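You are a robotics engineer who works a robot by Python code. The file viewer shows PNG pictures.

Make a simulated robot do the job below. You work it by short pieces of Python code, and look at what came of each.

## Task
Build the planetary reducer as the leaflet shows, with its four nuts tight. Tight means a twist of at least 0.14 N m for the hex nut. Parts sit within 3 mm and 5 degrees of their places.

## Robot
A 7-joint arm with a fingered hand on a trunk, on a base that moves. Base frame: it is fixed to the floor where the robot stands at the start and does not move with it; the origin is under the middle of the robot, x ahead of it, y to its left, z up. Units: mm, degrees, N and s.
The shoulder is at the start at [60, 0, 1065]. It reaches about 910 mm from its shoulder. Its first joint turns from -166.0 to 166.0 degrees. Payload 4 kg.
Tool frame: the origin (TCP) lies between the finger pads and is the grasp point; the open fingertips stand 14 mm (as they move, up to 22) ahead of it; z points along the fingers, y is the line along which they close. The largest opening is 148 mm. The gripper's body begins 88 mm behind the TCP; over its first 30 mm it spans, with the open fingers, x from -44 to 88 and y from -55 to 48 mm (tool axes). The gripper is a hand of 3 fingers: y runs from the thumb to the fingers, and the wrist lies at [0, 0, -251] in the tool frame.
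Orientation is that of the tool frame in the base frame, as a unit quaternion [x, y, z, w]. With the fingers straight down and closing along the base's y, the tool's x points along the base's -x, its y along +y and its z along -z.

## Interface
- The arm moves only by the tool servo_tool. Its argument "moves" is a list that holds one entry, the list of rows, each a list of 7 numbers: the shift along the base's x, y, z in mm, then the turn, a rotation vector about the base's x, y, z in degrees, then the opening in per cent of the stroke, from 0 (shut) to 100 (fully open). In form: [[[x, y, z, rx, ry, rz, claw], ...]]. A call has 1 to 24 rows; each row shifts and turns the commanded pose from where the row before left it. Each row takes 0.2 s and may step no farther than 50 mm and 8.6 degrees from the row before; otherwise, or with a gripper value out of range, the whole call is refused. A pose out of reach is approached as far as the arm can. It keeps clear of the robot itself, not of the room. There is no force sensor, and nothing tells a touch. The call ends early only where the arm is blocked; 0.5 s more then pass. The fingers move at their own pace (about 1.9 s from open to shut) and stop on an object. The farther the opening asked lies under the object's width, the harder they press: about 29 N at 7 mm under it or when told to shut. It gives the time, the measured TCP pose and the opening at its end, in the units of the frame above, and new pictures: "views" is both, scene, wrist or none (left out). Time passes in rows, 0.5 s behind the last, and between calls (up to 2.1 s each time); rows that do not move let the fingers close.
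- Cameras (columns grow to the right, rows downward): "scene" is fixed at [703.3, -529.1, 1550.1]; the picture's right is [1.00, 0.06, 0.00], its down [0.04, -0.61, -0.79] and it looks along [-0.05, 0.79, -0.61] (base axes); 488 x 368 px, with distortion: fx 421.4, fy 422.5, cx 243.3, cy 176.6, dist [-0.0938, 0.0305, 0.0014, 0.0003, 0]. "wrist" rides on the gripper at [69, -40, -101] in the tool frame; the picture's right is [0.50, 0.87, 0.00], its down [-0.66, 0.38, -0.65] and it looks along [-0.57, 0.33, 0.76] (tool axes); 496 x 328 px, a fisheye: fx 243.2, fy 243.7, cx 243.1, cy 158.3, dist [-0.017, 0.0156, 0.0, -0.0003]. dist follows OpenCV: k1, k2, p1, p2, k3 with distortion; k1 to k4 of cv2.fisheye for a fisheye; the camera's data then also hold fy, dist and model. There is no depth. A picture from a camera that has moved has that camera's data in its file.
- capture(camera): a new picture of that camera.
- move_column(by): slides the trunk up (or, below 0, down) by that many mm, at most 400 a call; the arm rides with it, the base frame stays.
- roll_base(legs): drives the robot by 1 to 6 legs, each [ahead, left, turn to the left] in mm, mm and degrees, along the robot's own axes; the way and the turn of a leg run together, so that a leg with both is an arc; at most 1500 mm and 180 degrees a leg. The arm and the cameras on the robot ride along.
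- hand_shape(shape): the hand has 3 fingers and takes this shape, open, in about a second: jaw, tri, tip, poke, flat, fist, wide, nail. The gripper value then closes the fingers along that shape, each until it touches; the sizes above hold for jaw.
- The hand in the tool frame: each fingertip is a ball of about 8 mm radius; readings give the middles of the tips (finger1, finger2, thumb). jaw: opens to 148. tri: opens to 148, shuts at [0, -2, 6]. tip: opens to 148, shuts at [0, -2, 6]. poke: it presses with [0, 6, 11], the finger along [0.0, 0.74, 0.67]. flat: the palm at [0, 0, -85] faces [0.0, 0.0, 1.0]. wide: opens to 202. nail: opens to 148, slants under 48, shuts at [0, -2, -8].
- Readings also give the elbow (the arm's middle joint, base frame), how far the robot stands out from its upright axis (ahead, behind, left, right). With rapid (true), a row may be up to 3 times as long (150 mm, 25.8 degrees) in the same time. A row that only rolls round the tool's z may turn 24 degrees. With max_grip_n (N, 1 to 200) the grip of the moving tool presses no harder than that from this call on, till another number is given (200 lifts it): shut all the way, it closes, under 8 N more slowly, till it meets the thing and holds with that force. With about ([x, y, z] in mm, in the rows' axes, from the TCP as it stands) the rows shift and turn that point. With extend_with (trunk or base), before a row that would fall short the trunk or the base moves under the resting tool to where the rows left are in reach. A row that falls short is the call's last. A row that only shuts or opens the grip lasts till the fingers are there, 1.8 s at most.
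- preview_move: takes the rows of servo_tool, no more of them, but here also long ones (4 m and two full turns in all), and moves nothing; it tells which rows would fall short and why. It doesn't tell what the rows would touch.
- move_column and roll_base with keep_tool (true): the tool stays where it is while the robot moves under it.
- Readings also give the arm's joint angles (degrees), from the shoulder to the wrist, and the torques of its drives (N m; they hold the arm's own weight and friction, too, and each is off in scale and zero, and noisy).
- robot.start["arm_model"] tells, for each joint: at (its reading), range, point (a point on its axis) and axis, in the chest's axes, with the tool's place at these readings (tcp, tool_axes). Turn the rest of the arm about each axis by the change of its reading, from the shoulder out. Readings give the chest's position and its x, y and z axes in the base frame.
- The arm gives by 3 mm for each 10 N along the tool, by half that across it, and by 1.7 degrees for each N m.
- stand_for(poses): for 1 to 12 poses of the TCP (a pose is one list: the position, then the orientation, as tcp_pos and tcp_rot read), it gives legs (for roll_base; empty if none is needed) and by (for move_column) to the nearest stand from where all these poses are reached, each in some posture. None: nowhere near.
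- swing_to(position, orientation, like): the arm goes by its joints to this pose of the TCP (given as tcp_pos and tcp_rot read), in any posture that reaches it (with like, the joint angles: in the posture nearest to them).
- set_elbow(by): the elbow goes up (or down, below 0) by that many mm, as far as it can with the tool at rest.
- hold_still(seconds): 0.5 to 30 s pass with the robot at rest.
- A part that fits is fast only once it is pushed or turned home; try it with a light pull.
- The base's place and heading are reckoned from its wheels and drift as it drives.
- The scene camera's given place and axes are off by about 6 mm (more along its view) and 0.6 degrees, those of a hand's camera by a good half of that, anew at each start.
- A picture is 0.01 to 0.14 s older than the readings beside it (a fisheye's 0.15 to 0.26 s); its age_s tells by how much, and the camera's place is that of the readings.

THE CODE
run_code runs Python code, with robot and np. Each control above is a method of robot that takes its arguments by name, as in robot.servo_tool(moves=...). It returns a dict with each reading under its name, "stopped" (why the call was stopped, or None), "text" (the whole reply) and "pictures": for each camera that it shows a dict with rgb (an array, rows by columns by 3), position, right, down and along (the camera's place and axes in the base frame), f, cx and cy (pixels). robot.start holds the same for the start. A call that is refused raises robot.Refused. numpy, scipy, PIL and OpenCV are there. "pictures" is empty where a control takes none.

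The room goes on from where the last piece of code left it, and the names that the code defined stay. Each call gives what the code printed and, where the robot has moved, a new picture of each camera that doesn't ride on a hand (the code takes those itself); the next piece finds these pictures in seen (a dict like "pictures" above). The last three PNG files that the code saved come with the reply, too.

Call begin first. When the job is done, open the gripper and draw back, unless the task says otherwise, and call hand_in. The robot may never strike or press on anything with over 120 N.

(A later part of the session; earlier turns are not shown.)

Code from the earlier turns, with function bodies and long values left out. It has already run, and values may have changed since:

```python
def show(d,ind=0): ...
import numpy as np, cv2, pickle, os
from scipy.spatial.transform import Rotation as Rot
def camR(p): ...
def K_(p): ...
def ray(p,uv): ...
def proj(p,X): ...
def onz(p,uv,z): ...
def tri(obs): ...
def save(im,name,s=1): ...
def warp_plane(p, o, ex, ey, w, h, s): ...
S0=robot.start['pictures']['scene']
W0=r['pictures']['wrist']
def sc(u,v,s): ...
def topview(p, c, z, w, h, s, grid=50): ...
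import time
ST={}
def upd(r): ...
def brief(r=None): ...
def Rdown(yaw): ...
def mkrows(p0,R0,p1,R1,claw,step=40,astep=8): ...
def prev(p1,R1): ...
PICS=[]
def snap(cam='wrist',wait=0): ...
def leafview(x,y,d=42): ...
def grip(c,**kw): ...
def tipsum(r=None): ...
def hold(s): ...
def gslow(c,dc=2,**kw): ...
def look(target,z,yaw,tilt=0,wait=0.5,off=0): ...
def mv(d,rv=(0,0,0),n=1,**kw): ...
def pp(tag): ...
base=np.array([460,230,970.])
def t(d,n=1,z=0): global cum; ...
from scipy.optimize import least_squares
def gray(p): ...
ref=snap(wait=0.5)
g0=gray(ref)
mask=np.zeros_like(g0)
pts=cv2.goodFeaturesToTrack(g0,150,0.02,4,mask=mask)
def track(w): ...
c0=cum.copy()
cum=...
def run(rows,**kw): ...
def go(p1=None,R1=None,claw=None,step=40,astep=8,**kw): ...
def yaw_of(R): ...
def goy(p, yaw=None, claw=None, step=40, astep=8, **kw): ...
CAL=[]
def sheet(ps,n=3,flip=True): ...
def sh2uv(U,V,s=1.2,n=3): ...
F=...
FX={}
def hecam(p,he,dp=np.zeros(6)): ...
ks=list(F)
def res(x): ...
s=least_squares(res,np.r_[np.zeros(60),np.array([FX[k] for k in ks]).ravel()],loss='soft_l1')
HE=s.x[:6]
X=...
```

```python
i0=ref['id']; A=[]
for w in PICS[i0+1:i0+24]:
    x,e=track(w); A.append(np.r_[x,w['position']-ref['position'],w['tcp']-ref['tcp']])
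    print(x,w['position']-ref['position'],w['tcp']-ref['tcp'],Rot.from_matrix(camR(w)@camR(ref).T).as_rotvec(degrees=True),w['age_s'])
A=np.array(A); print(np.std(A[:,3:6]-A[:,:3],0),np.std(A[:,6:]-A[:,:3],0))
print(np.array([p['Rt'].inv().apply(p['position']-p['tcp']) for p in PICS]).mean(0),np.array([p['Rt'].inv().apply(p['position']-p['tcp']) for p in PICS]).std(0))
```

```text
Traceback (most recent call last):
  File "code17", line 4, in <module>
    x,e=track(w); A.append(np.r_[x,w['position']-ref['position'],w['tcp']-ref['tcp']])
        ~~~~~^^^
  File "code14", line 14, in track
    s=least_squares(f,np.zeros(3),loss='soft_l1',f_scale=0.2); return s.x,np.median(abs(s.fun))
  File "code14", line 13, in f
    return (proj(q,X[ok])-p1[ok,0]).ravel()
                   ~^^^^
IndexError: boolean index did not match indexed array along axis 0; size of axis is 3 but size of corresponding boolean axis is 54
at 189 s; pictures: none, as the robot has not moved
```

```python
X=onz(ref,pts[:,0],862)
i0=ref['id']; A=[]
for w in PICS[i0+1:i0+24]:
    x,e=track(w); A.append(np.r_[x,w['position']-ref['position'],w['tcp']-ref['tcp']])
    print(x,w['position']-ref['position'],w['tcp']-ref['tcp'],Rot.from_matrix(camR(w)@camR(ref).T).as_rotvec(degrees=True),w['age_s'])
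A=np.array(A); print(np.std(A[:,3:6]-A[:,:3],0),np.std(A[:,6:]-A[:,:3],0))
print(np.array([p['Rt'].inv().apply(p['position']-p['tcp']) for p in PICS]).mean(0),np.array([p['Rt'].inv().apply(p['position']-p['tcp']) for p in PICS]).std(0))
```

```text
[ 0.13  0.09 -0.34] [0. 0. 0.] [0. 0. 0.] [ 0.  0. -0.] 0.232
[ 1.1   0.14 -0.38] [ 2.9 -0.1 -1.9] [ 0.9  0.2 -0.9] [ 0.06 -0.04 -0.01] 0.23
[ 1.13  0.16 -0.4 ] [ 2.9 -0.1 -1.9] [ 0.9  0.2 -0.8] [ 0.06 -0.04 -0.01] 0.229
[ 1.16  0.17 -0.46] [ 2.9 -0.1 -1.9] [ 0.9  0.2 -0.8] [ 0.07 -0.04 -0.01] 0.228
[ 2.54 -0.43 -1.15] [ 3.2 -0.9 -0.8] [ 2.2 -0.4 -0.7] [ 0.   -0.04 -0.03] 0.226
[ 1.48 -0.42 -1.38] [ 2.   0.2 -2.2] [ 1.1 -0.9 -1.7] [-0.02 -0.05  0.01] 0.225
[ 1.52 -0.37 -1.5 ] [ 2.   0.2 -2.2] [ 1.1 -0.9 -1.7] [-0.01 -0.05  0.01] 0.224
[ 1.48 -0.39 -1.39] [ 2.   0.2 -2.2] [ 1.1 -0.9 -1.7] [-0.02 -0.05  0.01] 0.223
[ 0.41 -0.44 -1.51] [ 0.5  0.1 -2.2] [ 1.1 -0.2 -2.1] [ 0.08 -0.02  0.01] 0.221
[ 0.51  0.81 -0.92] [ 0.8  1.8 -2.8] [ 0.3  0.4 -0.6] [ 0.04 -0.06 -0.05] 0.22
[ 0.39  0.83 -1.06] [ 0.8  2.  -3.1] [ 0.4  0.5 -0.9] [ 0.04 -0.06 -0.04] 0.219
[ 0.49  2.06 -1.48] [ 0.4  2.1 -2.4] [ 1.1  2.9 -1.6] [ 0.07 -0.08 -0.01] 0.217
[ 0.48  2.07 -1.45] [ 0.4  2.1 -2.4] [ 1.1  2.9 -1.6] [ 0.07 -0.08 -0.01] 0.216
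[-0.52  0.98 -0.52] [ 0.3  2.1 -1.2] [-0.7  1.  -0.4] [-0.06 -0.04 -0.07] 0.232
[ 0.65  0.18 -0.95] [ 0.2  1.1 -1.1] [ 0.7  0.2 -1.3] [ 0.02  0.   -0.05] 0.214
[ 0.91 -0.69 -1.4 ] [ 1.2  0.5 -2.6] [ 0.1 -0.5 -1.2] [ 0.06 -0.11 -0.12] 0.212
[ 0.83 -1.66 -0.34] [ 2.4 -1.6 -1.2] [ 0.  -2.6 -1.3] [ 0.06 -0.04  0.01] 0.211
[ 1.06 -1.45 -1.1 ] [ 2.5 -1.3 -1.7] [ 1.3 -1.4 -1.5] [ 0.06 -0.04  0.01] 0.21
[ 0.99 -1.3  -2.36] [ 1.4 -0.8 -3.4] [-0.4 -1.1 -3.1] [-0.01 -0.01 -0.03] 0.208
[ 1.27 -1.08 -4.6 ] [ 1.2 -0.7 -5.5] [ 0.7 -1.  -5.1] [ 0.15 -0.04 -0.03] 0.207
[ 0.87 -1.43 -3.51] [ 1.9 -1.4 -3.4] [ 0.7 -1.1 -2.9] [-0.08  0.06 -0.02] 0.222
[-0.26 -1.35 -2.41] [ 0.7 -1.4 -3.5] [ 0.3 -1.2 -2.8] [ 0.06 -0.03 -0.05] 0.204
[ 0.33 -0.68 -1.17] [ 1.4 -0.1 -2.8] [ 1.2 -0.5 -2.1] [-0.02 -0.08 -0.01] 0.219
[0.66 0.49 0.62] [0.53 0.4  0.41]
[ 68.05 -39.63 -99.38] [1.05 0.8  0.78]
at 189 s; pictures: none, as the robot has not moved
```

```python
lib3=r'''
from scipy.optimize import least_squares
from scipy.ndimage import map_coordinates, gaussian_filter, gaussian_filter1d
OFF=np.array([68.05,-39.63,-99.38])
def rawcam(p):
    if p['model']!='fisheye': return p
    q=dict(p); q['position']=0.35*np.array(p['position'])+0.65*(p['tcp']+p['Rt'].apply(OFF)); return q
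def hecam(p,he,dp=np.zeros(6)):
    R0=camR(p); q=dict(p)
    R=Rot.from_rotvec(np.radians(dp[3:])).as_matrix()@R0@Rot.from_rotvec(np.radians(he[3:6])).as_matrix()
    q['position']=np.array(p['position'])+R0@he[:3]+dp[:3]
    q['right'],q['down'],q['along']=R.T
    return q
def C(p):
    if p['model']!='fisheye' or p.get('cal'): return p
    q=hecam(rawcam(p),HE); q['cal']=True; return q
def circ(x,y,z,r,n=72,a0=0,a1=360,tilt=None):
    a=np.radians(np.linspace(a0,a1,n,endpoint=False))
    P=np.stack([r*np.cos(a),r*np.sin(a),0*a],1); T=np.stack([-np.sin(a),np.cos(a),0*a],1)
    if tilt is not None:
        R=Rot.from_rotvec(np.radians([tilt[0],tilt[1],0])); P=R.apply(P);T=R.apply(T)
    return P+[x,y,z],T
def seg(a,b,n=20,m=0.08):
    a=np.array(a,float);b=np.array(b,float);t=np.linspace(m,1-m,n)[:,None]
    return a+(b-a)*t,np.tile((b-a)/np.linalg.norm(b-a),(n,1))
def edges(p,P,T,k,pol=0,thr=3.0):
    uv=proj(p,P); t=proj(p,P+0.1*T)-uv; t/=np.linalg.norm(t,axis=1)[:,None]+1e-12
    n=np.stack([-t[:,1],t[:,0]],1)
    s=np.arange(-k-1.5,k+1.51,0.25)
    im=p['rgb'].astype(np.float32); prof=0
    for o in (-0.7,0,0.7):
        Q=(uv[:,None]+s[None,:,None]*n[:,None]+o*t[:,None]).astype(np.float32)
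        prof=prof+cv2.remap(im,Q[...,0],Q[...,1],cv2.INTER_CUBIC)/3
    g=gaussian_filter1d(prof,2.0,axis=1,order=1,mode='nearest')*4
    if pol: m=np.maximum(0,pol*g.mean(2))*1.7
    else: m=np.linalg.norm(g,axis=2)
    sc=m*np.exp(-0.5*(s/(0.8*k+0.3))**2)
    pk=(m[:,1:-1]>=m[:,:-2])&(m[:,1:-1]>m[:,2:])&(abs(s[1:-1])<=k)
    i=np.argmax(np.where(pk,sc[:,1:-1],-1),1)+1; j=np.arange(len(i))
    a,b,c=m[j,i-1],m[j,i],m[j,i+1]
    d=s[i]+0.25*np.clip(0.5*(a-c)/(a-2*b+c-1e-9),-1,1)
    H,W=im.shape[:2]
    ok=pk.any(1)&(b>thr)&(uv[:,0]>3)&(uv[:,0]<W-4)&(uv[:,1]>2)&(uv[:,1]<H-3)
    if p.get('mask') is not None:
        ok&=~p['mask'][np.clip(uv[:,1].round().astype(int),0,H-1),np.clip(uv[:,0].round().astype(int),0,W-1)]
    return uv+d[:,None]*n,n,ok,np.clip(b/15,0.2,1)
def efit(views,model,par,sig,ks=(3,2,1.2),psig=(0.45,0.05),he=False,verbose=True,fs=0.2):
    """model(par,cam,i)-> list of (P,T[,pol[,keep]]); sig: name->prior sigma (free ones only)"""
    names=list(sig); x0=np.array([par[n] for n in names],float); sg=np.array([sig[n] for n in names],float)
    nv=len(views); npose=6*nv if psig else 0
    x=np.r_[x0,np.zeros(npose),HE if he else []]
    base=[rawcam(v) if he else C(v) for v in views]
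    def unpack(x):
        q=dict(par); q.update(zip(names,x[:len(names)]))
        dp=x[len(names):len(names)+npose].reshape(nv,6) if psig else np.zeros((nv,6))
        h=x[-6:] if he else np.zeros(6)
        return q,[hecam(b,h,d) for b,d in zip(base,dp)],dp
    for k in ks:
        q,cams,dp=unpack(x); E=[]
        for i,c in enumerate(cams):
            e=[]
            for cv in model(q,c,i):
                u,n,ok,w=edges(c,cv[0],cv[1],k,cv[2] if len(cv)>2 else 0)
                if len(cv)>3 and cv[3] is not None: ok&=cv[3]
                e.append((u,n,ok,w))
            E.append([np.concatenate(a) for a in zip(*e)]+[[len(a[0]) for a in e]])
        def raw(x):
            q,cams,dp=unpack(x); out=[]
            for i,c in enumerate(cams):
                P=np.concatenate([cv[0] for cv in model(q,c,i)]); u,n,ok,w,_=E[i]
                out.append(((proj(c,P[ok])-u[ok])*n[ok]).sum(1))
            return out,dp
        W=np.concatenate([e[3][e[2]] for e in E]); cs=max(fs,k*0.2)
        def f(x):
            out,dp=raw(x); r=np.concatenate(out)
            r=np.sign(r)*np.sqrt(np.log1p((r/cs)**2))*cs*W/0.35
            pr=[r,(x[:len(names)]-x0)/sg]
            if psig: pr+=[dp[:,:3].ravel()/psig[0],dp[:,3:].ravel()/psig[1]]
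            if he: pr+=[x[-6:-3]/4,x[-3:]/0.5]
            return np.concatenate(pr)
        s=least_squares(f,x,max_nfev=12,diff_step=None,x_scale=1.0); x=s.x
    q,cams,dp=unpack(x); out,_=raw(x)
    try: sd=np.sqrt(np.diag(np.linalg.inv(s.jac.T@s.jac)))
    except Exception: sd=np.zeros(len(x))
    for c in cams: c['cal']=True
    R=dict(par=q,cams=cams,dp=dp,E=E,res=out,sd=dict(zip(names,sd)),model=model,he=x[-6:] if he else None,hesd=sd[-6:])
    if verbose:
        print(' '.join('%s=%.2f(%.2f)'%(n,q[n],R['sd'][n]) for n in names))
        print(' n/med:',' '.join('%d/%.2f'%(len(o),np.median(abs(o)) if len(o) else 0) for o in out))
    return R
def overlay(c,curves,center,half=50,s=6,E=None,flip=True,dots=True):
    u0=proj(c,center) if len(center)==3 else np.array(center,float)
    M=np.array([[s,0,-(u0[0]-half)*s],[0,s,-(u0[1]-half)*s]],float)
    im=cv2.warpAffine(c['rgb'],M,(int(2*half*s),int(2*half*s)),flags=cv2.INTER_CUBIC).copy()
    for cv in curves:
        uv=proj(c,cv[0])@M[:,:2].T+M[:,2]
        keep=cv[3] if len(cv)>3 and cv[3] is not None else np.ones(len(uv),bool)
        for a in uv[keep]:
            if abs(a).max()<5000: cv2.circle(im,(int(round(a[0])),int(round(a[1]))),1,(255,255,0),-1)
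    return im[::-1,::-1].copy() if flip and c['model']=='fisheye' else im
def tile(ims,n=3):
    h=max(i.shape[0] for i in ims);w=max(i.shape[1] for i in ims)
    ims=[np.pad(i,((0,h-i.shape[0]),(0,w-i.shape[1]),(0,0))) for i in ims]
    while len(ims)%n: ims.append(np.zeros_like(ims[0]))
    return np.vstack([np.hstack(ims[i:i+n]) for i in range(0,len(ims),n)])
def showfit(R,center,half=50,s=5,idx=None,n=3):
    return tile([overlay(c,R['model'](R['par'],c,i),center,half,s) for i,c in enumerate(R['cams']) if idx is None or i in idx],n)
def boost(im,g=0.7):
    return (255*(im/255.)**g).astype(np.uint8)
'''
open('/workdir/lib3.py','w').write(lib3); exec(lib3)
# finger mask for the open hand (unflipped picture)
def openmask():
    m=np.zeros((328,496),np.uint8)
    for poly in ([(70,52),(125,52),(125,95),(112,150),(145,270),(155,328),(70,328),(45,160),(48,110)],[(368,52),(425,52),(446,120),(446,200),(425,328),(338,328),(352,270),(385,150),(368,95)],[(226,212),(264,212),(268,328),(222,328)],[(0,298),(496,298),(496,328),(0,328)]):
        cv2.fillPoly(m,[np.array(poly)],1)
    return m>0
OM=openmask()
im=CAL[1]['rgb'].copy(); im[OM]=im[OM]//2+100; im2=W0['rgb'].copy(); im2[OM]=im2[OM]//2+100
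save(np.hstack([im,im2]),'a.png',1.5)
ims=[]
for i in (1,3,4,6):
    ims.append(boost(warp_plane(C(CAL[i]),[520,128,871],[0,-1,0],[-1,0,0],180,180,4)))
save(tile(ims,2),'b.png')
```

```text
at 189 s; pictures: a.png, b.png
```

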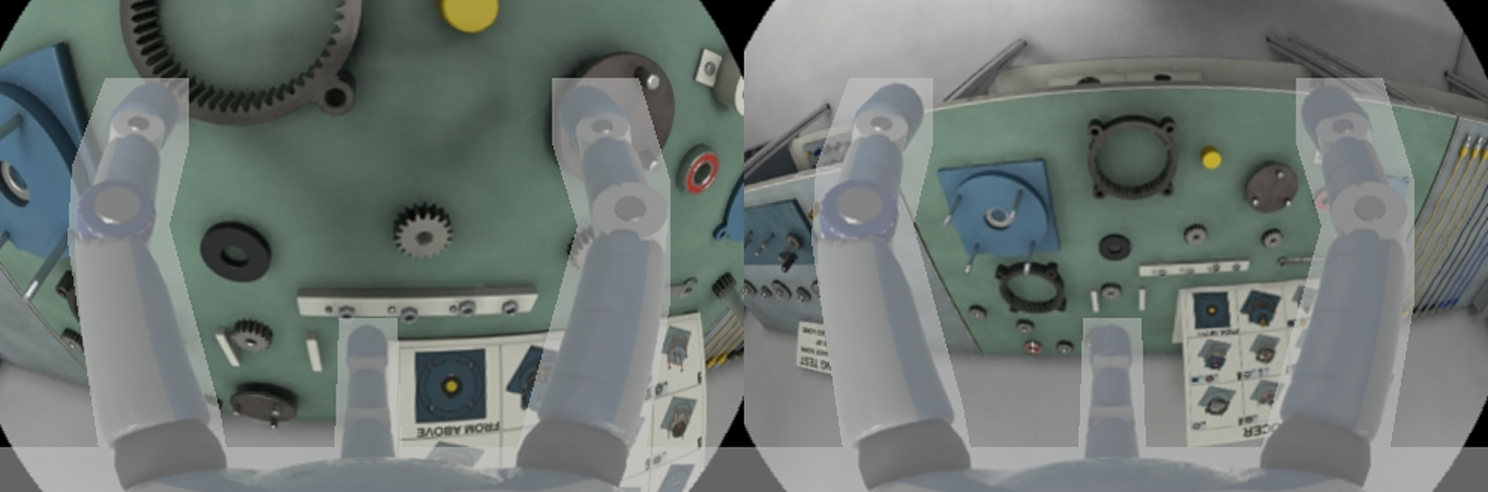

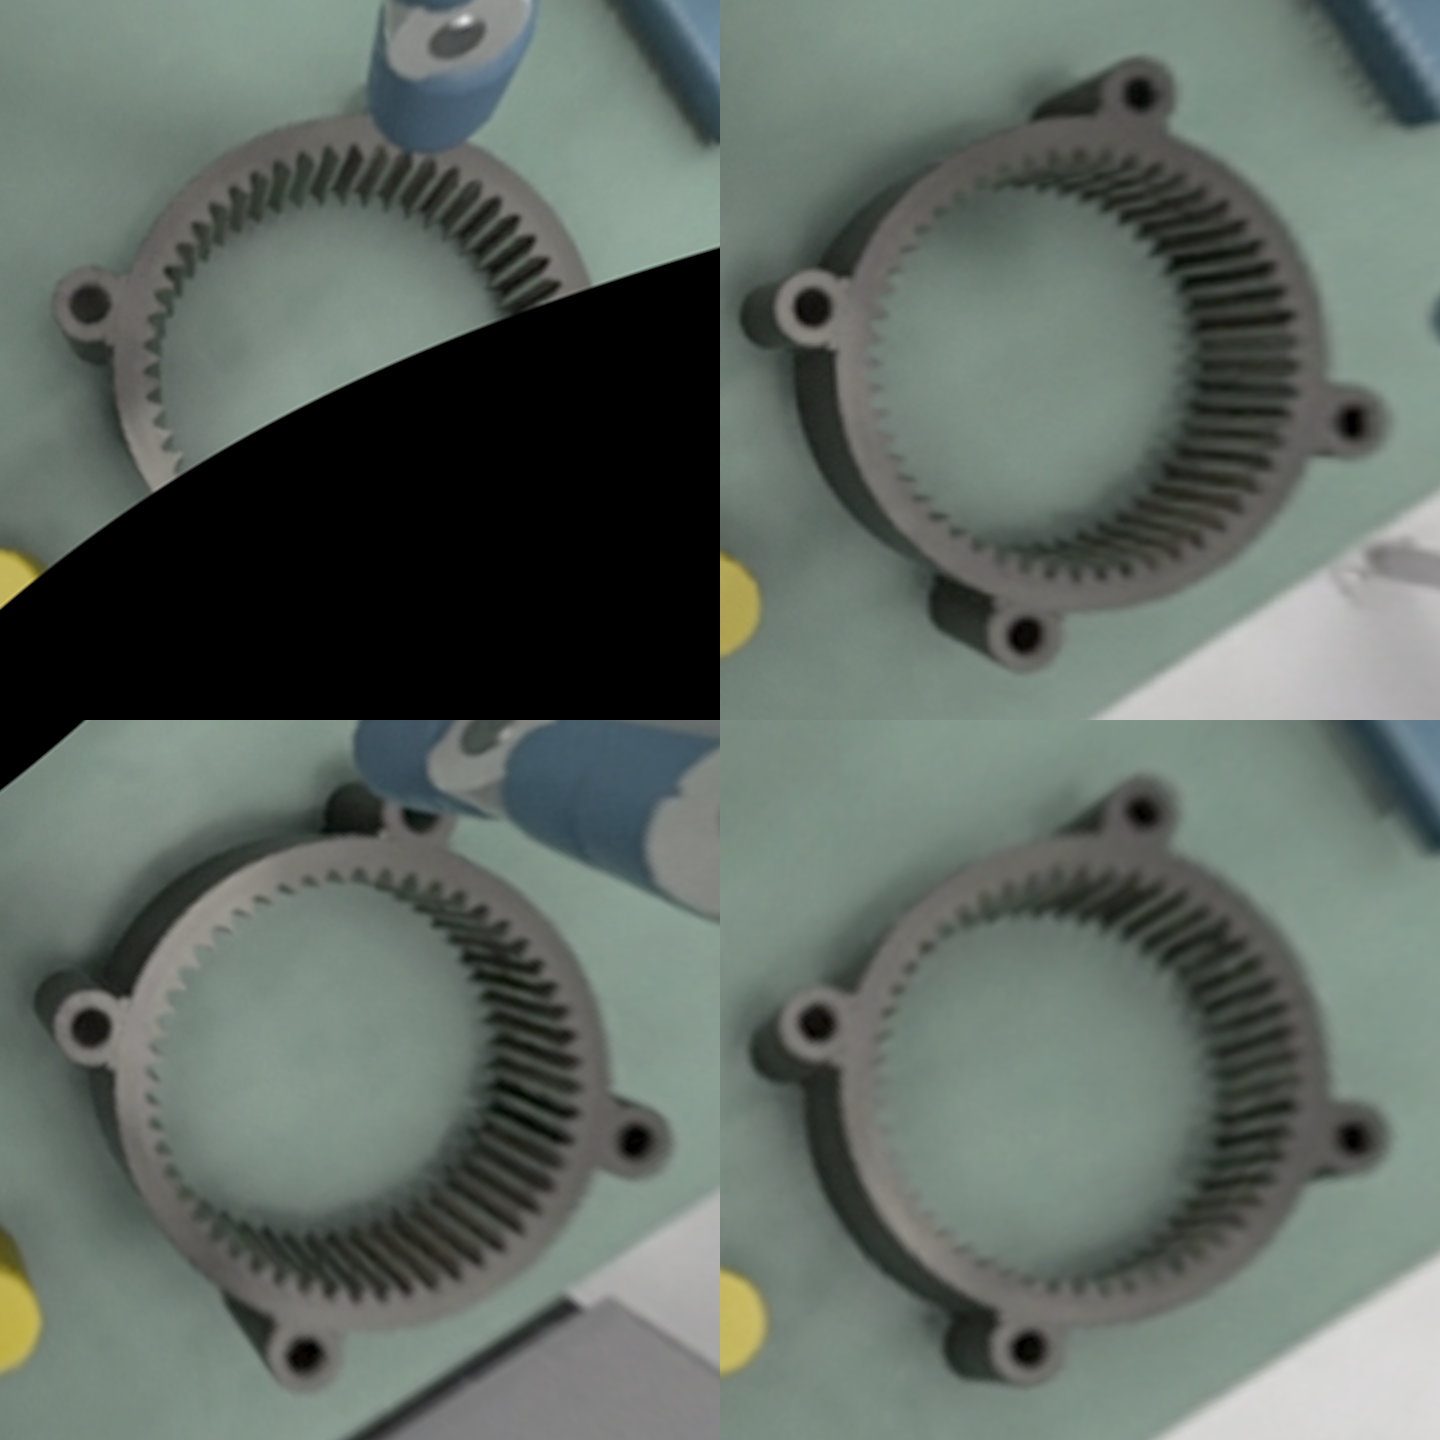

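```python
for p in CAL: p['mask']=OM
def far(c,P,ctr,lim=0.0):
    # points on the side of the circle away from the camera
    d=np.array(ctr[:2])-np.array(c['position'][:2]); d/=np.linalg.norm(d)
    e=P[:,:2]-np.array(ctr[:2]); e/=np.linalg.norm(e,axis=1)[:,None]
    return e@d>lim
def ringcurves(q,c,pre='r',tilt=None):
    x,y,z,a=q[pre+'x'],q[pre+'y'],q[pre+'z'],q[pre+'a']; out=[]
    for k in range(4):
        b=a+90*k
        out.append(circ(0,0,0,q['Rr'],30,b+12,b+80))
        lx,ly=q['Rl']*np.cos(np.radians(b)),q['Rl']*np.sin(np.radians(b))
        out.append(circ(lx,ly,q['dl'],q['rh'],16))
        out.append(circ(lx,ly,q['dl'],q['rl'],14,b-100,b+114))
    R=Rot.from_rotvec(np.radians([tilt[0],tilt[1],0])) if tilt is not None else Rot.identity()
    return [(R.apply(P)+[x,y,z],R.apply(T)) for P,T in out]
def mcal(q,c,i):
    out=ringcurves(q,c)
    out.append(circ(q['cx'],q['cy'],q['cz'],q['cr'],30))
    out.append(circ(q['sx'],q['sy'],q['sz'],q['sr'],40)); out.append(circ(q['sx'],q['sy'],q['sz'],q['sr2'],24))
    out.append(circ(q['kx'],q['ky'],q['kz'],q['kr'],80))
    out.append(circ(q['gx'],q['gy'],q['gz'],q['gr'],16))
    out.append(circ(q['bx'],q['by'],q['bz'],q['br'],30));out.append(circ(q['bx'],q['by'],q['bz'],q['br2'],30))
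    return out
par=dict(rx=520,ry=127,rz=868,ra=78,Rr=61.5,Rl=69.5,dl=2,rh=4.5,rl=9,cx=460.2,cy=220.9,cz=868.5,cr=13,sx=678,sy=193.5,sz=857.5,sr=25,sr2=9,kx=444.7,ky=335.7,kz=867,kr=43,gx=585.8,gy=294.4,gz=860.4,gr=4.3,bx=405.9,by=449.9,bz=857,br=16,br2=11.5)
t0=time.time()
R=efit(CAL,mcal,par,{k:3 for k in par},ks=(3,2,1.2),he=True); print(R['he'],R['hesd'],time.time()-t0); print(R['dp'])
save(tile([overlay(c,mcal(R['par'],c,0),(248,130),170,2) for c in R['cams'][:6]]),'a.png')
```

```text
rx=519.32(0.51) ry=128.74(0.37) rz=869.94(1.18) ra=78.02(0.30) Rr=60.93(0.22) Rl=68.32(0.25) dl=-0.07(0.06) rh=4.80(0.03) rl=9.13(0.05) cx=459.37(0.28) cy=220.94(0.36) cz=867.73(1.18) cr=12.91(0.06) sx=676.07(0.62) sy=193.42(0.83) sz=857.76(1.20) sr=26.84(0.11) sr2=10.59(0.07) kx=444.48(0.67) ky=334.97(0.59) kz=867.24(1.19) kr=44.02(0.16) gx=585.04(0.48) gy=293.37(0.46) gz=860.28(1.20) gr=5.59(0.06) bx=406.22(1.25) by=445.93(1.04) bz=857.38(1.21) br=17.73(0.10) br2=9.76(0.08)
 n/med: 296/0.18 280/0.16 257/0.18 269/0.14 298/0.14 340/0.16 349/0.14 270/0.17 304/0.16
[-0.43 -0.38  3.58  0.22 -0.12 -0.11] [0.39 0.83 1.11 0.03 0.2  0.23] 39.68715167045593
[[-0.09  0.04  0.09 -0.06  0.    0.02]
 [ 0.2  -0.32  0.57  0.04  0.01 -0.04]
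 [ 0.74  0.37 -0.47 -0.01 -0.02 -0.02]
 [ 0.09 -0.2  -0.2  -0.04 -0.04  0.03]
 [-0.35  0.08 -0.11  0.07  0.02 -0.03]
 [-0.41 -0.35  0.36 -0.03  0.02 -0.04]
 [-0.32  1.05  0.26  0.01 -0.02  0.06]
 [-0.02 -0.44 -0.32 -0.03 -0.02  0.02]
 [ 0.24 -0.13 -0.22 -0.03 -0.01 -0.01]]
at 189 s; pictures: none, as the robot has not moved
```

View /workdir/runs/start0/a.png

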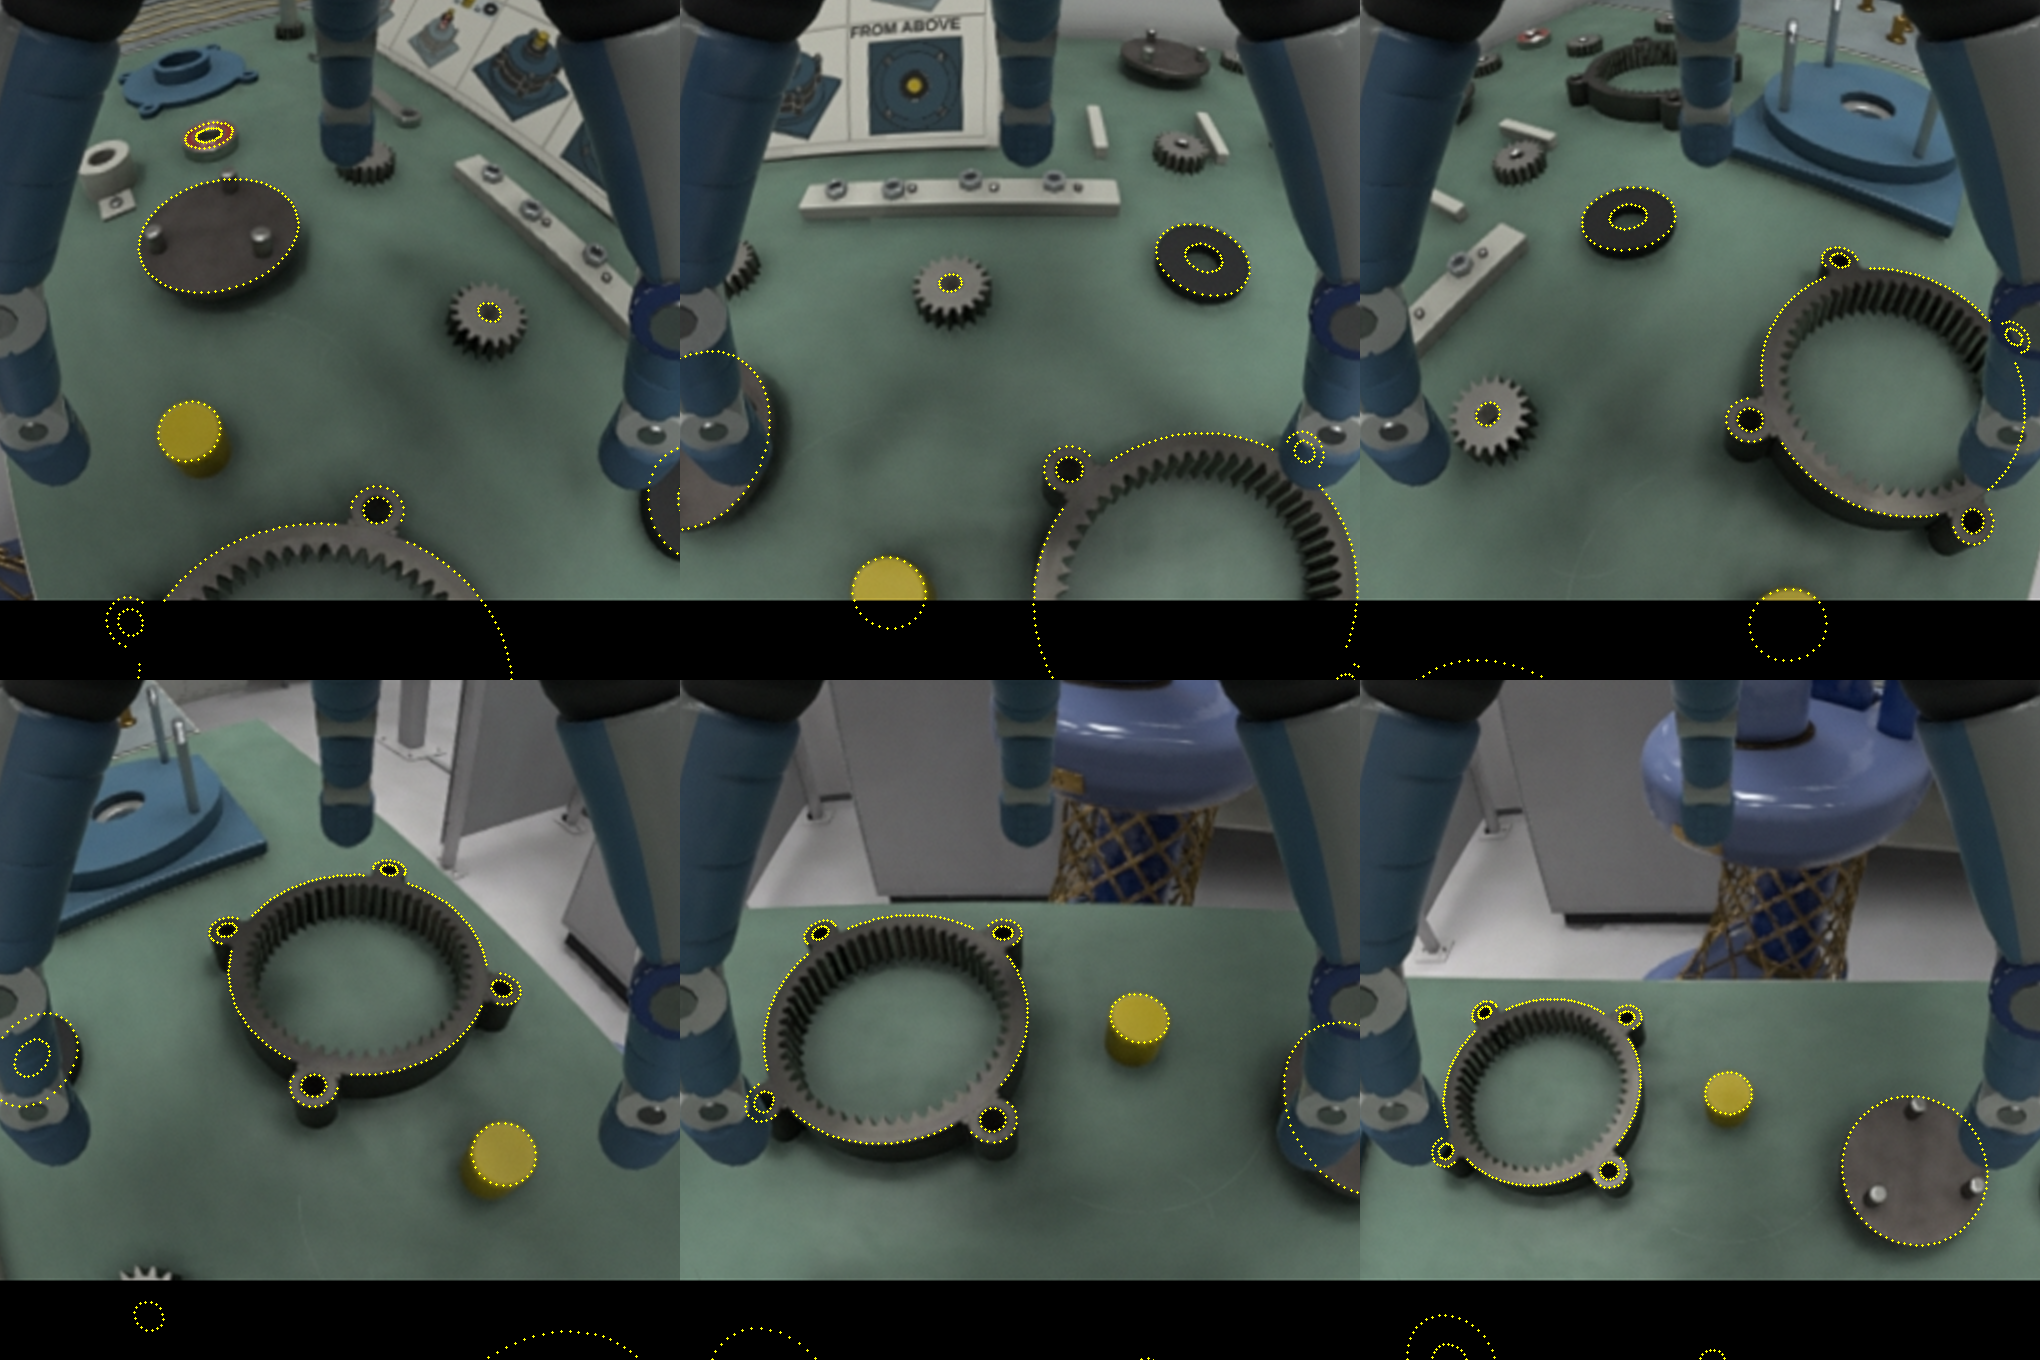

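```python
HE=R['he'].copy(); PARC=R['par']
def Rt_(yaw,tilt,ax=None):
    # tilt>0: fingers swing toward the camera's look direction
    a=np.radians(yaw+30 if ax is None else ax); lv=np.array([-np.sin(a),np.cos(a),0])
    return Rot.from_rotvec(-lv*np.radians(tilt))*Rdown(yaw)
goy((500,200,1020),3.5)
CAL2=[]
for p,Rr in [((470,190,980),Rt_(3.5,-30)),((400,130,940),Rt_(3.5,25)),((480,190,990),Rt_(3.5,30,123.5)),((480,190,990),Rt_(3.5,30,-56.5))]:
    print(prev(p,Rr).split('\n')[0])
    go(p,Rr); CAL2.append(snap(wait=0.5)); brief()
go((480,150,1080),Rdown(3.5))
goy((470,60,1100),-176.5); a=snap(wait=0.5)
goy((380,-60,1100),-120); b=snap(wait=0.5); brief()
save(sheet(CAL2+[a,b]),'a.png',1.3)
```

```text
every row is in reach
t 192.7 p [470.1, 192.2, 980.1] q [-0.03, 0.965, -0.138, -0.219] w 147.1 J [-26.4, 44.5, 1.0, 66.5, -4.0, 98.7, -65.8] stop None
every row is in reach
t 195.0 p [399.1, 131.9, 940.7] q [-0.028, 0.975, 0.112, 0.188] w 147.1 J [-14.8, -0.2, 1.6, 142.6, 27.5, 14.8, -102.1] stop None
every row is in reach
t 196.9 p [480.0, 190.1, 988.7] q [-0.029, 0.966, 0.219, -0.137] w 147.1 J [-9.4, 29.8, 0.8, 90.6, 27.9, 74.3, -94.4] stop None
every row is in reach
t 199.4 p [480.1, 192.9, 988.2] q [-0.03, 0.965, -0.221, 0.14] w 147.1 J [-51.5, 24.6, -14.2, 100.3, -28.0, 61.3, -40.3] stop None
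  off by [ 0.2  3.8 -1.8]
t 209.1 p [381.7, -58.7, 1099.0] q [0.867, 0.498, -0.003, 0.0] w 147.1 J [-33.0, -7.0, -39.4, 111.1, -4.8, 74.7, 25.3] stop None
at 209 s; pictures: scene, a.png
```

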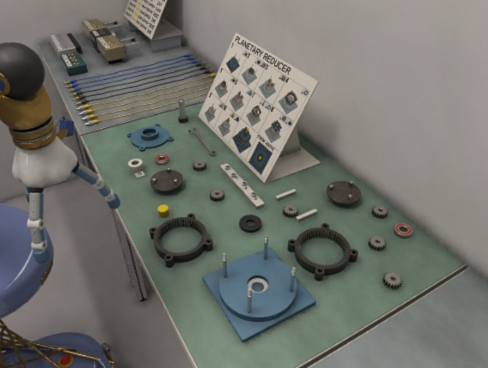

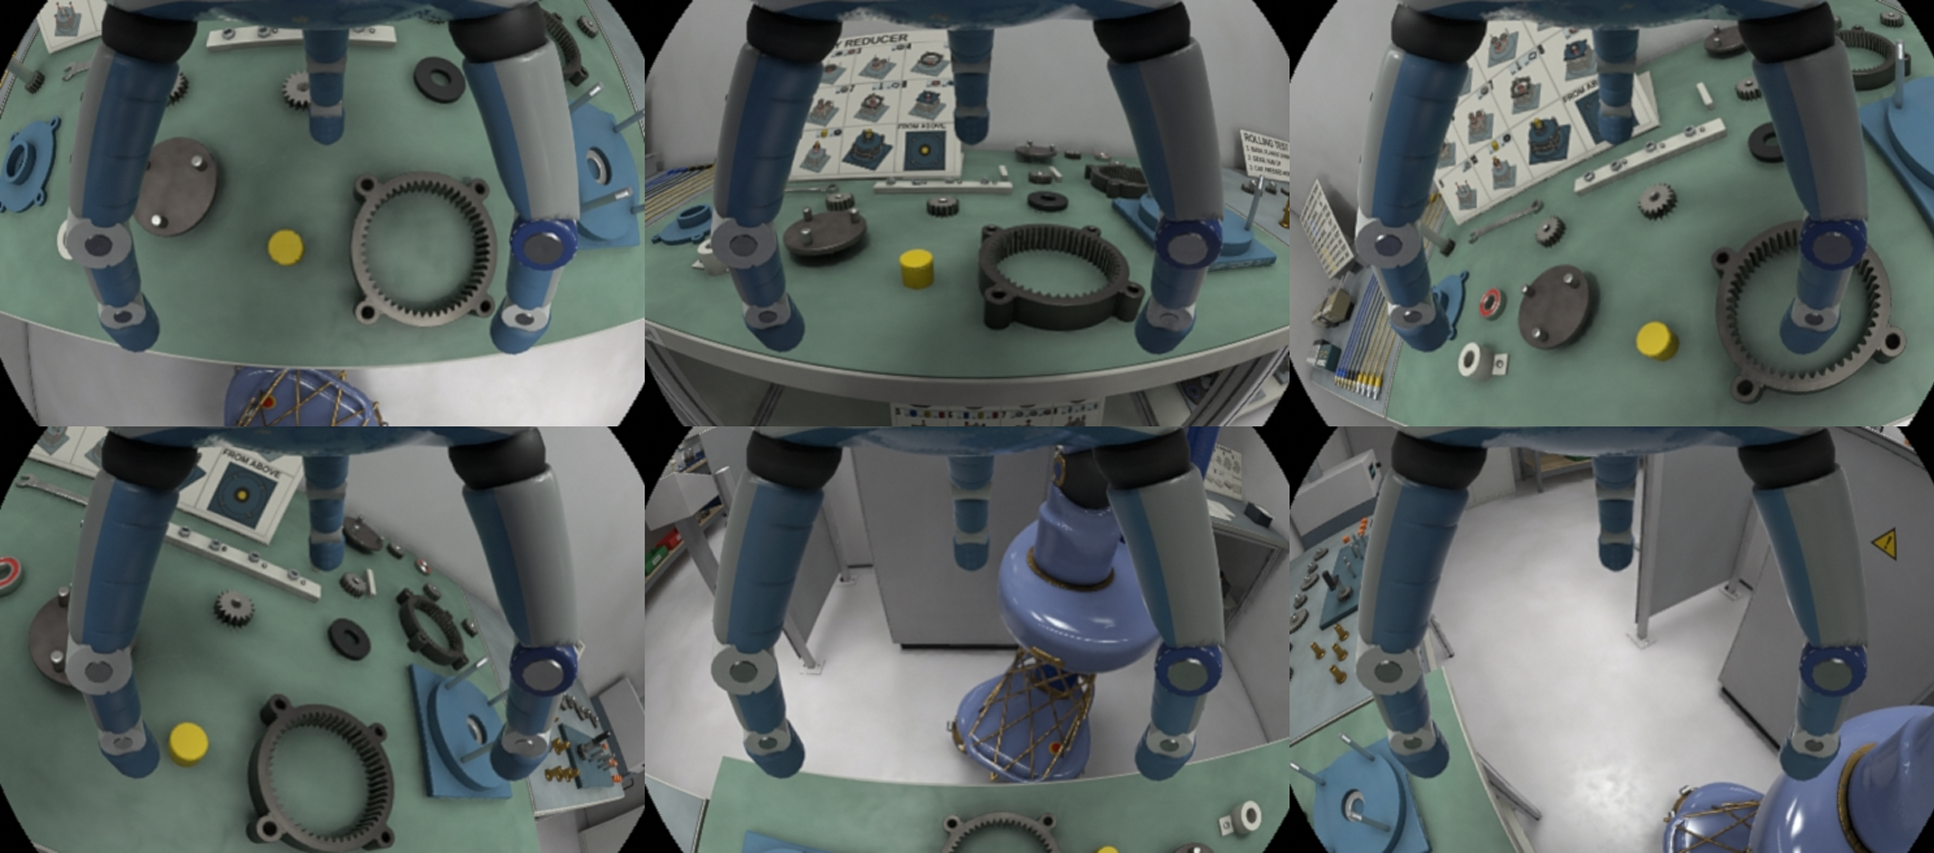

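```python
for p in CAL2: p['mask']=OM
par=dict(PARC); par['dl']=0
R=efit(CAL+CAL2,mcal,par,{k:3 for k in par if k!='dl'},ks=(3,1.5,1.0),he=True); print(R['he'],R['hesd']); print(R['dp'])
HE=R['he'].copy(); PARC=R['par']
def f2(U,V,s=1.3): return sh2uv(U,V,s)[1]
def axdist(p,uv,c=(0,0)):
    d=ray(p,uv)[0]; o=np.array(p['position']); t=-((o[:2]-c)@d[:2])/(d[:2]@d[:2]); X=o+t*d; return X
print('disc left a',axdist(C(a),f2(999,595)))
print('disc right scene',axdist(S0,sc(161,760,3)))
print('disc b',axdist(C(b),f2(1757,815)))
print('disc cal5',axdist(C(CAL[5]),sh2uv(1453,485)[1]),axdist(C(CAL[5]),sh2uv(1626,480)[1]))
for z in (100,200,300):
    print(z,'base front',onz(C(a),f2(1035,781),z),onz(C(a),f2(955,720),z),onz(C(a),f2(985,768),z),onz(C(a),f2(1088,765),z),onz(C(CAL2[0]),f2(290,368),z))
print('edge',[onz(C(a),f2(*u),850) for u in ((722,757),(1000,785),(1250,750))])
print('edge',[onz(C(CAL2[0]),f2(*u),850) for u in ((30,325),(320,366),(600,345))])
```

```text
rx=519.16(0.18) ry=129.09(0.23) rz=871.59(0.46) ra=78.00(0.07) Rr=60.81(0.14) Rl=68.18(0.16) rh=4.79(0.03) rl=9.10(0.04) cx=459.16(0.18) cy=221.10(0.16) cz=869.18(0.47) cr=12.93(0.04) sx=676.08(0.45) sy=193.46(0.26) sz=859.02(0.51) sr=26.87(0.08) sr2=10.56(0.06) kx=444.58(0.26) ky=334.95(0.34) kz=869.08(0.49) kr=43.97(0.11) gx=585.12(0.29) gy=293.63(0.29) gz=861.40(0.53) gr=5.55(0.06) bx=406.28(0.41) by=446.05(0.63) bz=859.11(0.53) br=17.71(0.08) br2=9.78(0.07)
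 n/med: 295/0.19 281/0.15 258/0.17 269/0.16 296/0.14 340/0.16 349/0.17 271/0.18 303/0.16 320/0.20 373/0.20 385/0.17 387/0.15
[-0.46  0.76  2.5   0.25 -0.15 -0.1 ] [0.19 0.33 0.52 0.03 0.05 0.06]
[[-0.26  0.1   0.04 -0.03  0.03  0.02]
 [ 0.03 -0.16  0.47  0.07  0.02 -0.05]
 [ 0.63  0.59 -0.54  0.01 -0.02 -0.01]
 [ 0.07 -0.06 -0.21 -0.01 -0.03  0.03]
 [-0.44  0.16 -0.2   0.07  0.02 -0.03]
 [-0.43 -0.37  0.23 -0.01  0.03 -0.05]
 [-0.29  1.19  0.19  0.03 -0.02  0.07]
 [-0.19 -0.25 -0.51 -0.01 -0.01  0.01]
 [ 0.08 -0.08 -0.25 -0.02  0.   -0.01]
 [ 0.26 -0.2  -0.19 -0.02 -0.   -0.07]
 [ 0.43 -0.76  0.38 -0.05 -0.01 -0.03]
 [ 0.27 -0.15  0.63  0.04 -0.   -0.02]
 [-0.16 -0.03 -0.25 -0.1  -0.02  0.07]]
disc left a [  66.39 -131.37  758.6 ]
disc right scene [187.96 143.92 770.16]
disc b [ 25.09 -85.68 429.18]
disc cal5 [ 115.28 -127.94  805.12] [-21.79 217.2  875.67]
100 base front [147.71 125.77 100.  ] [  96.3 -255.6  100. ] [198.76 -53.23 100.  ] [ -7.09 275.35 100.  ] [145.85 115.39 100.  ]
200 base front [183.02 123.93 200.  ] [ 136.3  -222.69  200.  ] [229.42 -38.76 200.  ] [ 42.33 259.87 200.  ] [176.78 122.07 200.  ]
300 base front [218.33 122.08 300.  ] [ 176.3  -189.78  300.  ] [260.08 -24.29 300.  ] [ 91.75 244.4  300.  ] [207.7  128.75 300.  ]
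edge [array([ 648.37, -234.74,  850.  ]), array([437.11,  80.38, 850.  ]), array([224.47, 405.86, 850.  ])]
edge [array([202.63, 424.73, 850.  ]), array([393.24, 146.52, 850.  ]), array([ 546.21, -116.16,  850.  ])]
at 209 s; pictures: none, as the robot has not moved
```

```python
goy((380,-300,1050),-200)
p=(330,-380,900); Rr=Rt_(-280,30)
print(prev((330,-380,1000),Rdown(-280)))
goy((330,-380,960),-280); brief()
print(prev(p,Rr))
go(p,Rr); a2=snap(wait=0.5); brief()
go((330,-380,760),Rt_(-295,20)); b2=snap(wait=0.5); brief(); print(ST['r']['stands out'])
save(sheet([a2,b2],2),'a.png',2)
```

```text
off by [-2.   4.3 -0.4]
every row is in reach
fingertips at the last pose, as now bent (base frame): [[279.0, -444.0, 994.0], [304.0, -304.0, 994.0], [413.0, -396.0, 994.0]]
  off by [-0.3  3.9 -1. ]
t 214.2 p [329.7, -376.1, 959.0] q [-0.64, 0.768, 0.004, 0.002] w 147.1 J [7.7, 43.6, -69.2, 98.6, 43.5, 69.8, 102.0] stop None
every row is in reach
fingertips at the last pose, as now bent (base frame): [[275.0, -436.0, 875.0], [305.0, -311.0, 936.0], [408.0, -387.0, 875.0]]
t 215.9 p [330.5, -377.5, 900.7] q [-0.62, 0.74, 0.245, 0.091] w 147.1 J [31.4, 63.1, -53.8, 67.9, 42.8, 101.0, 107.1] stop None
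t 217.7 p [328.4, -379.8, 758.6] q [-0.527, 0.831, 0.156, 0.081] w 147.1 J [28.8, 70.9, -51.3, 82.0, 57.5, 77.3, 111.3] stop None
[417.0, 285.0, 340.0, 520.0]
at 218 s; pictures: scene, a.png
```

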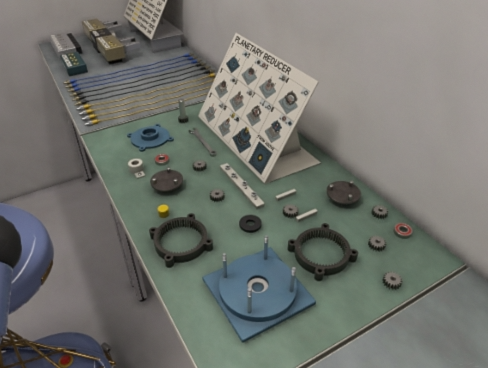

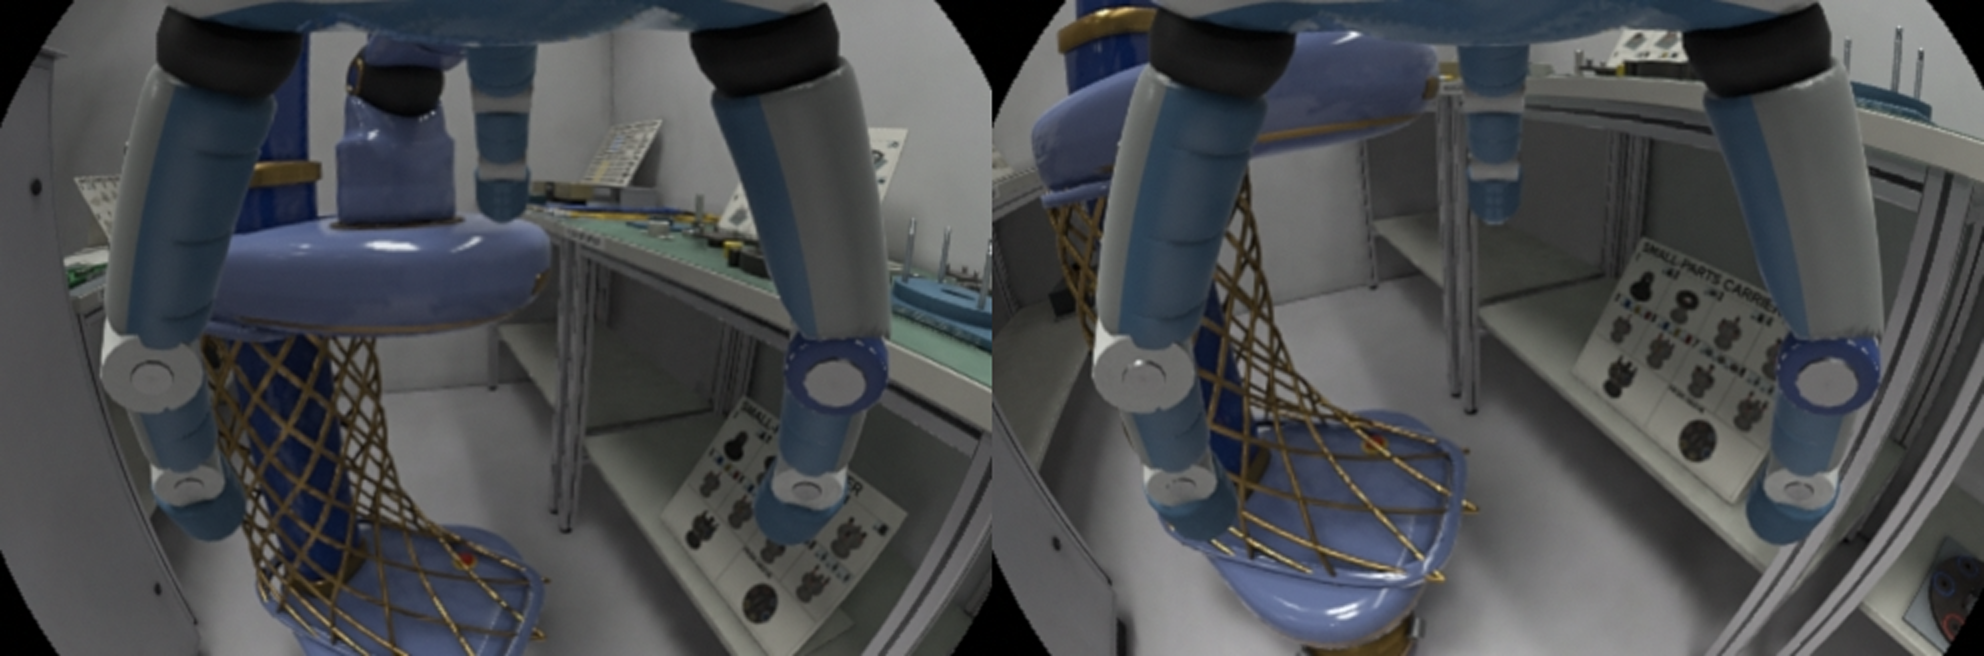

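```python
def f3(U,V): return sh2uv(U,V,2,2)[1]
def tang(p,uv):
    X=axdist(p,uv); return 'normal %.0f dist %.0f'%(np.degrees(np.arctan2(X[1],X[0])),np.hypot(X[0],X[1])),axdist(p,uv,(150,20))
print(tang(C(a2),f3(554,258)),tang(C(b2),f3(1439,75)))
print('top',tang(C(a2),f3(500,219)),'bottom',tang(C(a2),f3(480,326)))
print('base',tang(C(a2),f3(549,580)),tang(C(b2),f3(1476,508)),tang(C(b2),f3(1471,450)))
for n,u1,u2 in [('wire1',(549,580),(1471,450)),('wire2',(546,637),(1476,508)),('red',(464,561),(1376,443)),('shelfcorner',(586,437),(1480,305)),('leg',(567,529),(1471,411))]:
    print(n,tri([(C(a2),f3(*u1)),(C(b2),f3(*u2))]))
print(onz(C(b2),f3(1443,578),330),onz(C(b2),f3(1350,645),200))
go((330,-380,960),Rdown(-280))
goy((380,-250,1100),-140)
goy((400,20,1150),3.5); brief(); print(ST['r']['stands out'])
```

```text
('normal 14 dist 244', array([241.33,  42.3 , 853.61])) ('normal 11 dist 239', array([236.27,  36.86, 842.18]))
top ('normal 20 dist 180', array([180.32,  31.14, 896.12])) bottom ('normal 23 dist 155', array([158.34,  23.47, 769.21]))
base ('normal 12 dist 263', array([260.04,  42.94, 355.8 ])) ('normal 8 dist 267', array([264.22,  36.23, 214.68])) ('normal 9 dist 263', array([260.16,  36.5 , 343.94]))
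wire1 (array([244.89, 125.13, 263.16]), [0.5762554267992004, 0.631553275393725])
wire2 (array([270.39,   6.79, 248.35]), [0.6146305276283488, 0.6814875917026169])
red (array([ 85.13, 104.57, 280.11]), [0.3500791569062981, 0.37975903882194195])
shelfcorner (array([217.24, 551.93, 330.35]), [0.0958491314988399, 0.10102300641508477])
leg (array([180.51, 610.05, -32.81]), [0.2991618415906872, 0.3141155120941806])
[ 252.18 -177.49  330.  ] [ 121.32 -230.35  200.  ]
  off by [ 2.1  3.6 -0.7]
t 227.2 p [400.5, 23.5, 1150.9] q [-0.032, 0.999, -0.003, 0.002] w 147.1 J [-30.3, -4.1, -24.6, 100.5, -1.9, 83.0, -87.7] stop None
[480.0, 285.0, 341.0, 261.0]
at 227 s; pictures: scene
```

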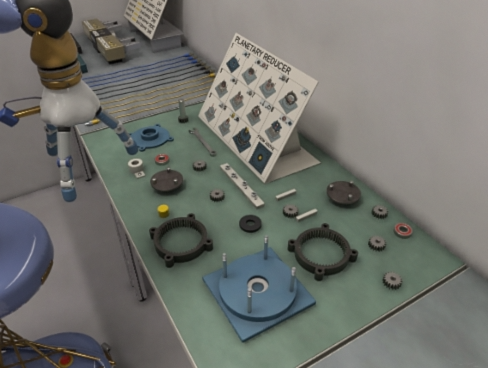

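```python
TH=np.radians(33.5); Ub=np.array([np.cos(TH),np.sin(TH),0]); Vb=np.array([-np.sin(TH),np.cos(TH),0])
def uv_(X): return np.array([np.array(X)[:2]@Ub[:2],np.array(X)[:2]@Vb[:2]]).round(0)
for n,p,u in [('cab1',a,(902,649)),('cab2',a,(1000,648)),('part',a,(812,668)),('part2',a,(848,580)),('partb',b,(1642,641)),('partb2',b,(1731,593)),('cabb',b,(1722,690)),('cabb2',b,(1770,730))]:
    X=onz(C(p),f2(*u),0); print(n,X,uv_(X))
for n,u in [('legR',(375,57)),('legL',(700,53)),('legRR',(112,143))]:
    X=onz(C(PICS[0]) if False else W0,sc(*u,2),0); print(n,X,uv_(X))
for n,u in [('legS',(428,900)),('legS2',(265,541))]:
    X=onz(S0,sc(*u,3),0); print(n,X,uv_(X))
```

```text
cab1 [-114.93 -737.46    0.  ] [-503. -552.]
cab2 [-393.65 -332.37    0.  ] [-512.  -60.]
part [  253.9  -1057.44     0.  ] [ -372. -1022.]
part2 [ -350.57 -1454.65     0.  ] [-1095. -1020.]
partb [  240.32 -1040.41     0.  ] [ -374. -1000.]
partb2 [ -347.79 -1444.86     0.  ] [-1087. -1013.]
cabb [-121.19 -738.81    0.  ] [-509. -549.]
cabb2 [-315.7  -514.86    0.  ] [-547. -255.]
legR [ 668.14 -163.74    0.  ] [ 467. -505.]
legL [187.61 573.76   0.  ] [473. 375.]
legRR [1268.46 -938.44    0.  ] [  540. -1483.]
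legS [192.38 569.62   0.  ] [475. 369.]
legS2 [-350.04 1395.09    0.  ] [ 478. 1357.]
at 227 s; pictures: none, as the robot has not moved
```

```python
def basepose(): return np.array(ST['r']['robot x, y, heading'],float)
def roll(legs,**kw):
    b0=basepose(); r=upd(robot.roll_base(legs=legs,**kw)); b1=basepose()
    if not kw.get('keep_tool'):
        dR=Rot.from_euler('z',b1[2]-b0[2],degrees=True)
        ST['cp']=dR.apply(ST['cp']-[b0[0],b0[1],0])+[b1[0],b1[1],0]; ST['cR']=dR*ST['cR']; ST['yaw']+=b1[2]-b0[2]
    print('base',b1,uv_(b1),'stop',r['stopped'],'tcp err',ST['p']-ST['cp'],'t',r['clock']); return r
def roll_to(u,v,**kw):
    b=basepose(); d=(u*Ub+v*Vb)[:2]-b[:2]; a=np.radians(b[2])
    return roll([[float(d[0]*np.cos(a)+d[1]*np.sin(a)),float(-d[0]*np.sin(a)+d[1]*np.cos(a)),0]],**kw)
roll_to(40,-340); roll([[0,0,81.5]])
brief()
def UV(u,v,z): return u*Ub+v*Vb+[0,0,z]
print(prev(UV(400,-560,1000),Rdown(ST['yaw'])))
```

```text
base [ 220.6 -258.8    0. ] [  41. -338.] stop None tcp err [-0.3  2.1  1.3] t 229.5
base [ 220.1 -257.1   82.3] [  42. -336.] stop None tcp err [-0.07  0.09  0.3 ] t 233.3
t 233.3 p [251.3, 142.2, 1150.3] q [-0.681, 0.733, 0.001, 0.003] w 147.1 J [-30.3, -4.2, -24.7, 100.5, -1.9, 83.0, -87.6] stop None
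every row is in reach
fingertips at the last pose, as now bent (base frame): [[596.0, -314.0, 995.0], [607.0, -173.0, 995.0], [724.0, -252.0, 995.0]]
at 233 s; pictures: scene
```

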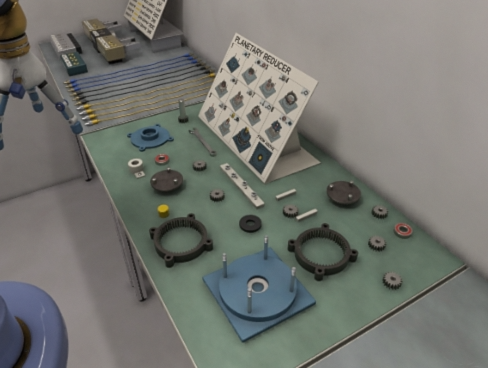

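```python
goy(UV(385,30,1080),-86.5); brief()
g1=snap(wait=0.5)
roll_to(140,-340,keep_tool=True); brief()
g2=snap(wait=0.5)
save(sheet([g1,g2],2),'a.png',2)
```

```text
t 238.8 p [304.0, 235.3, 1079.2] q [0.687, 0.726, -0.002, 0.004] w 147.1 J [-28.4, 17.8, -38.6, 90.7, 11.1, 75.9, 67.5] stop None
base [ 303.  -207.8   82.6] [ 138. -341.] stop None tcp err [-0.99 -2.61 -0.8 ] t 241.9
t 241.9 p [303.5, 234.9, 1079.2] q [0.685, 0.729, -0.003, 0.002] w 147.1 J [-40.7, 6.1, -34.5, 103.1, 3.8, 72.3, 84.1] stop None
at 242 s; pictures: scene, a.png
```

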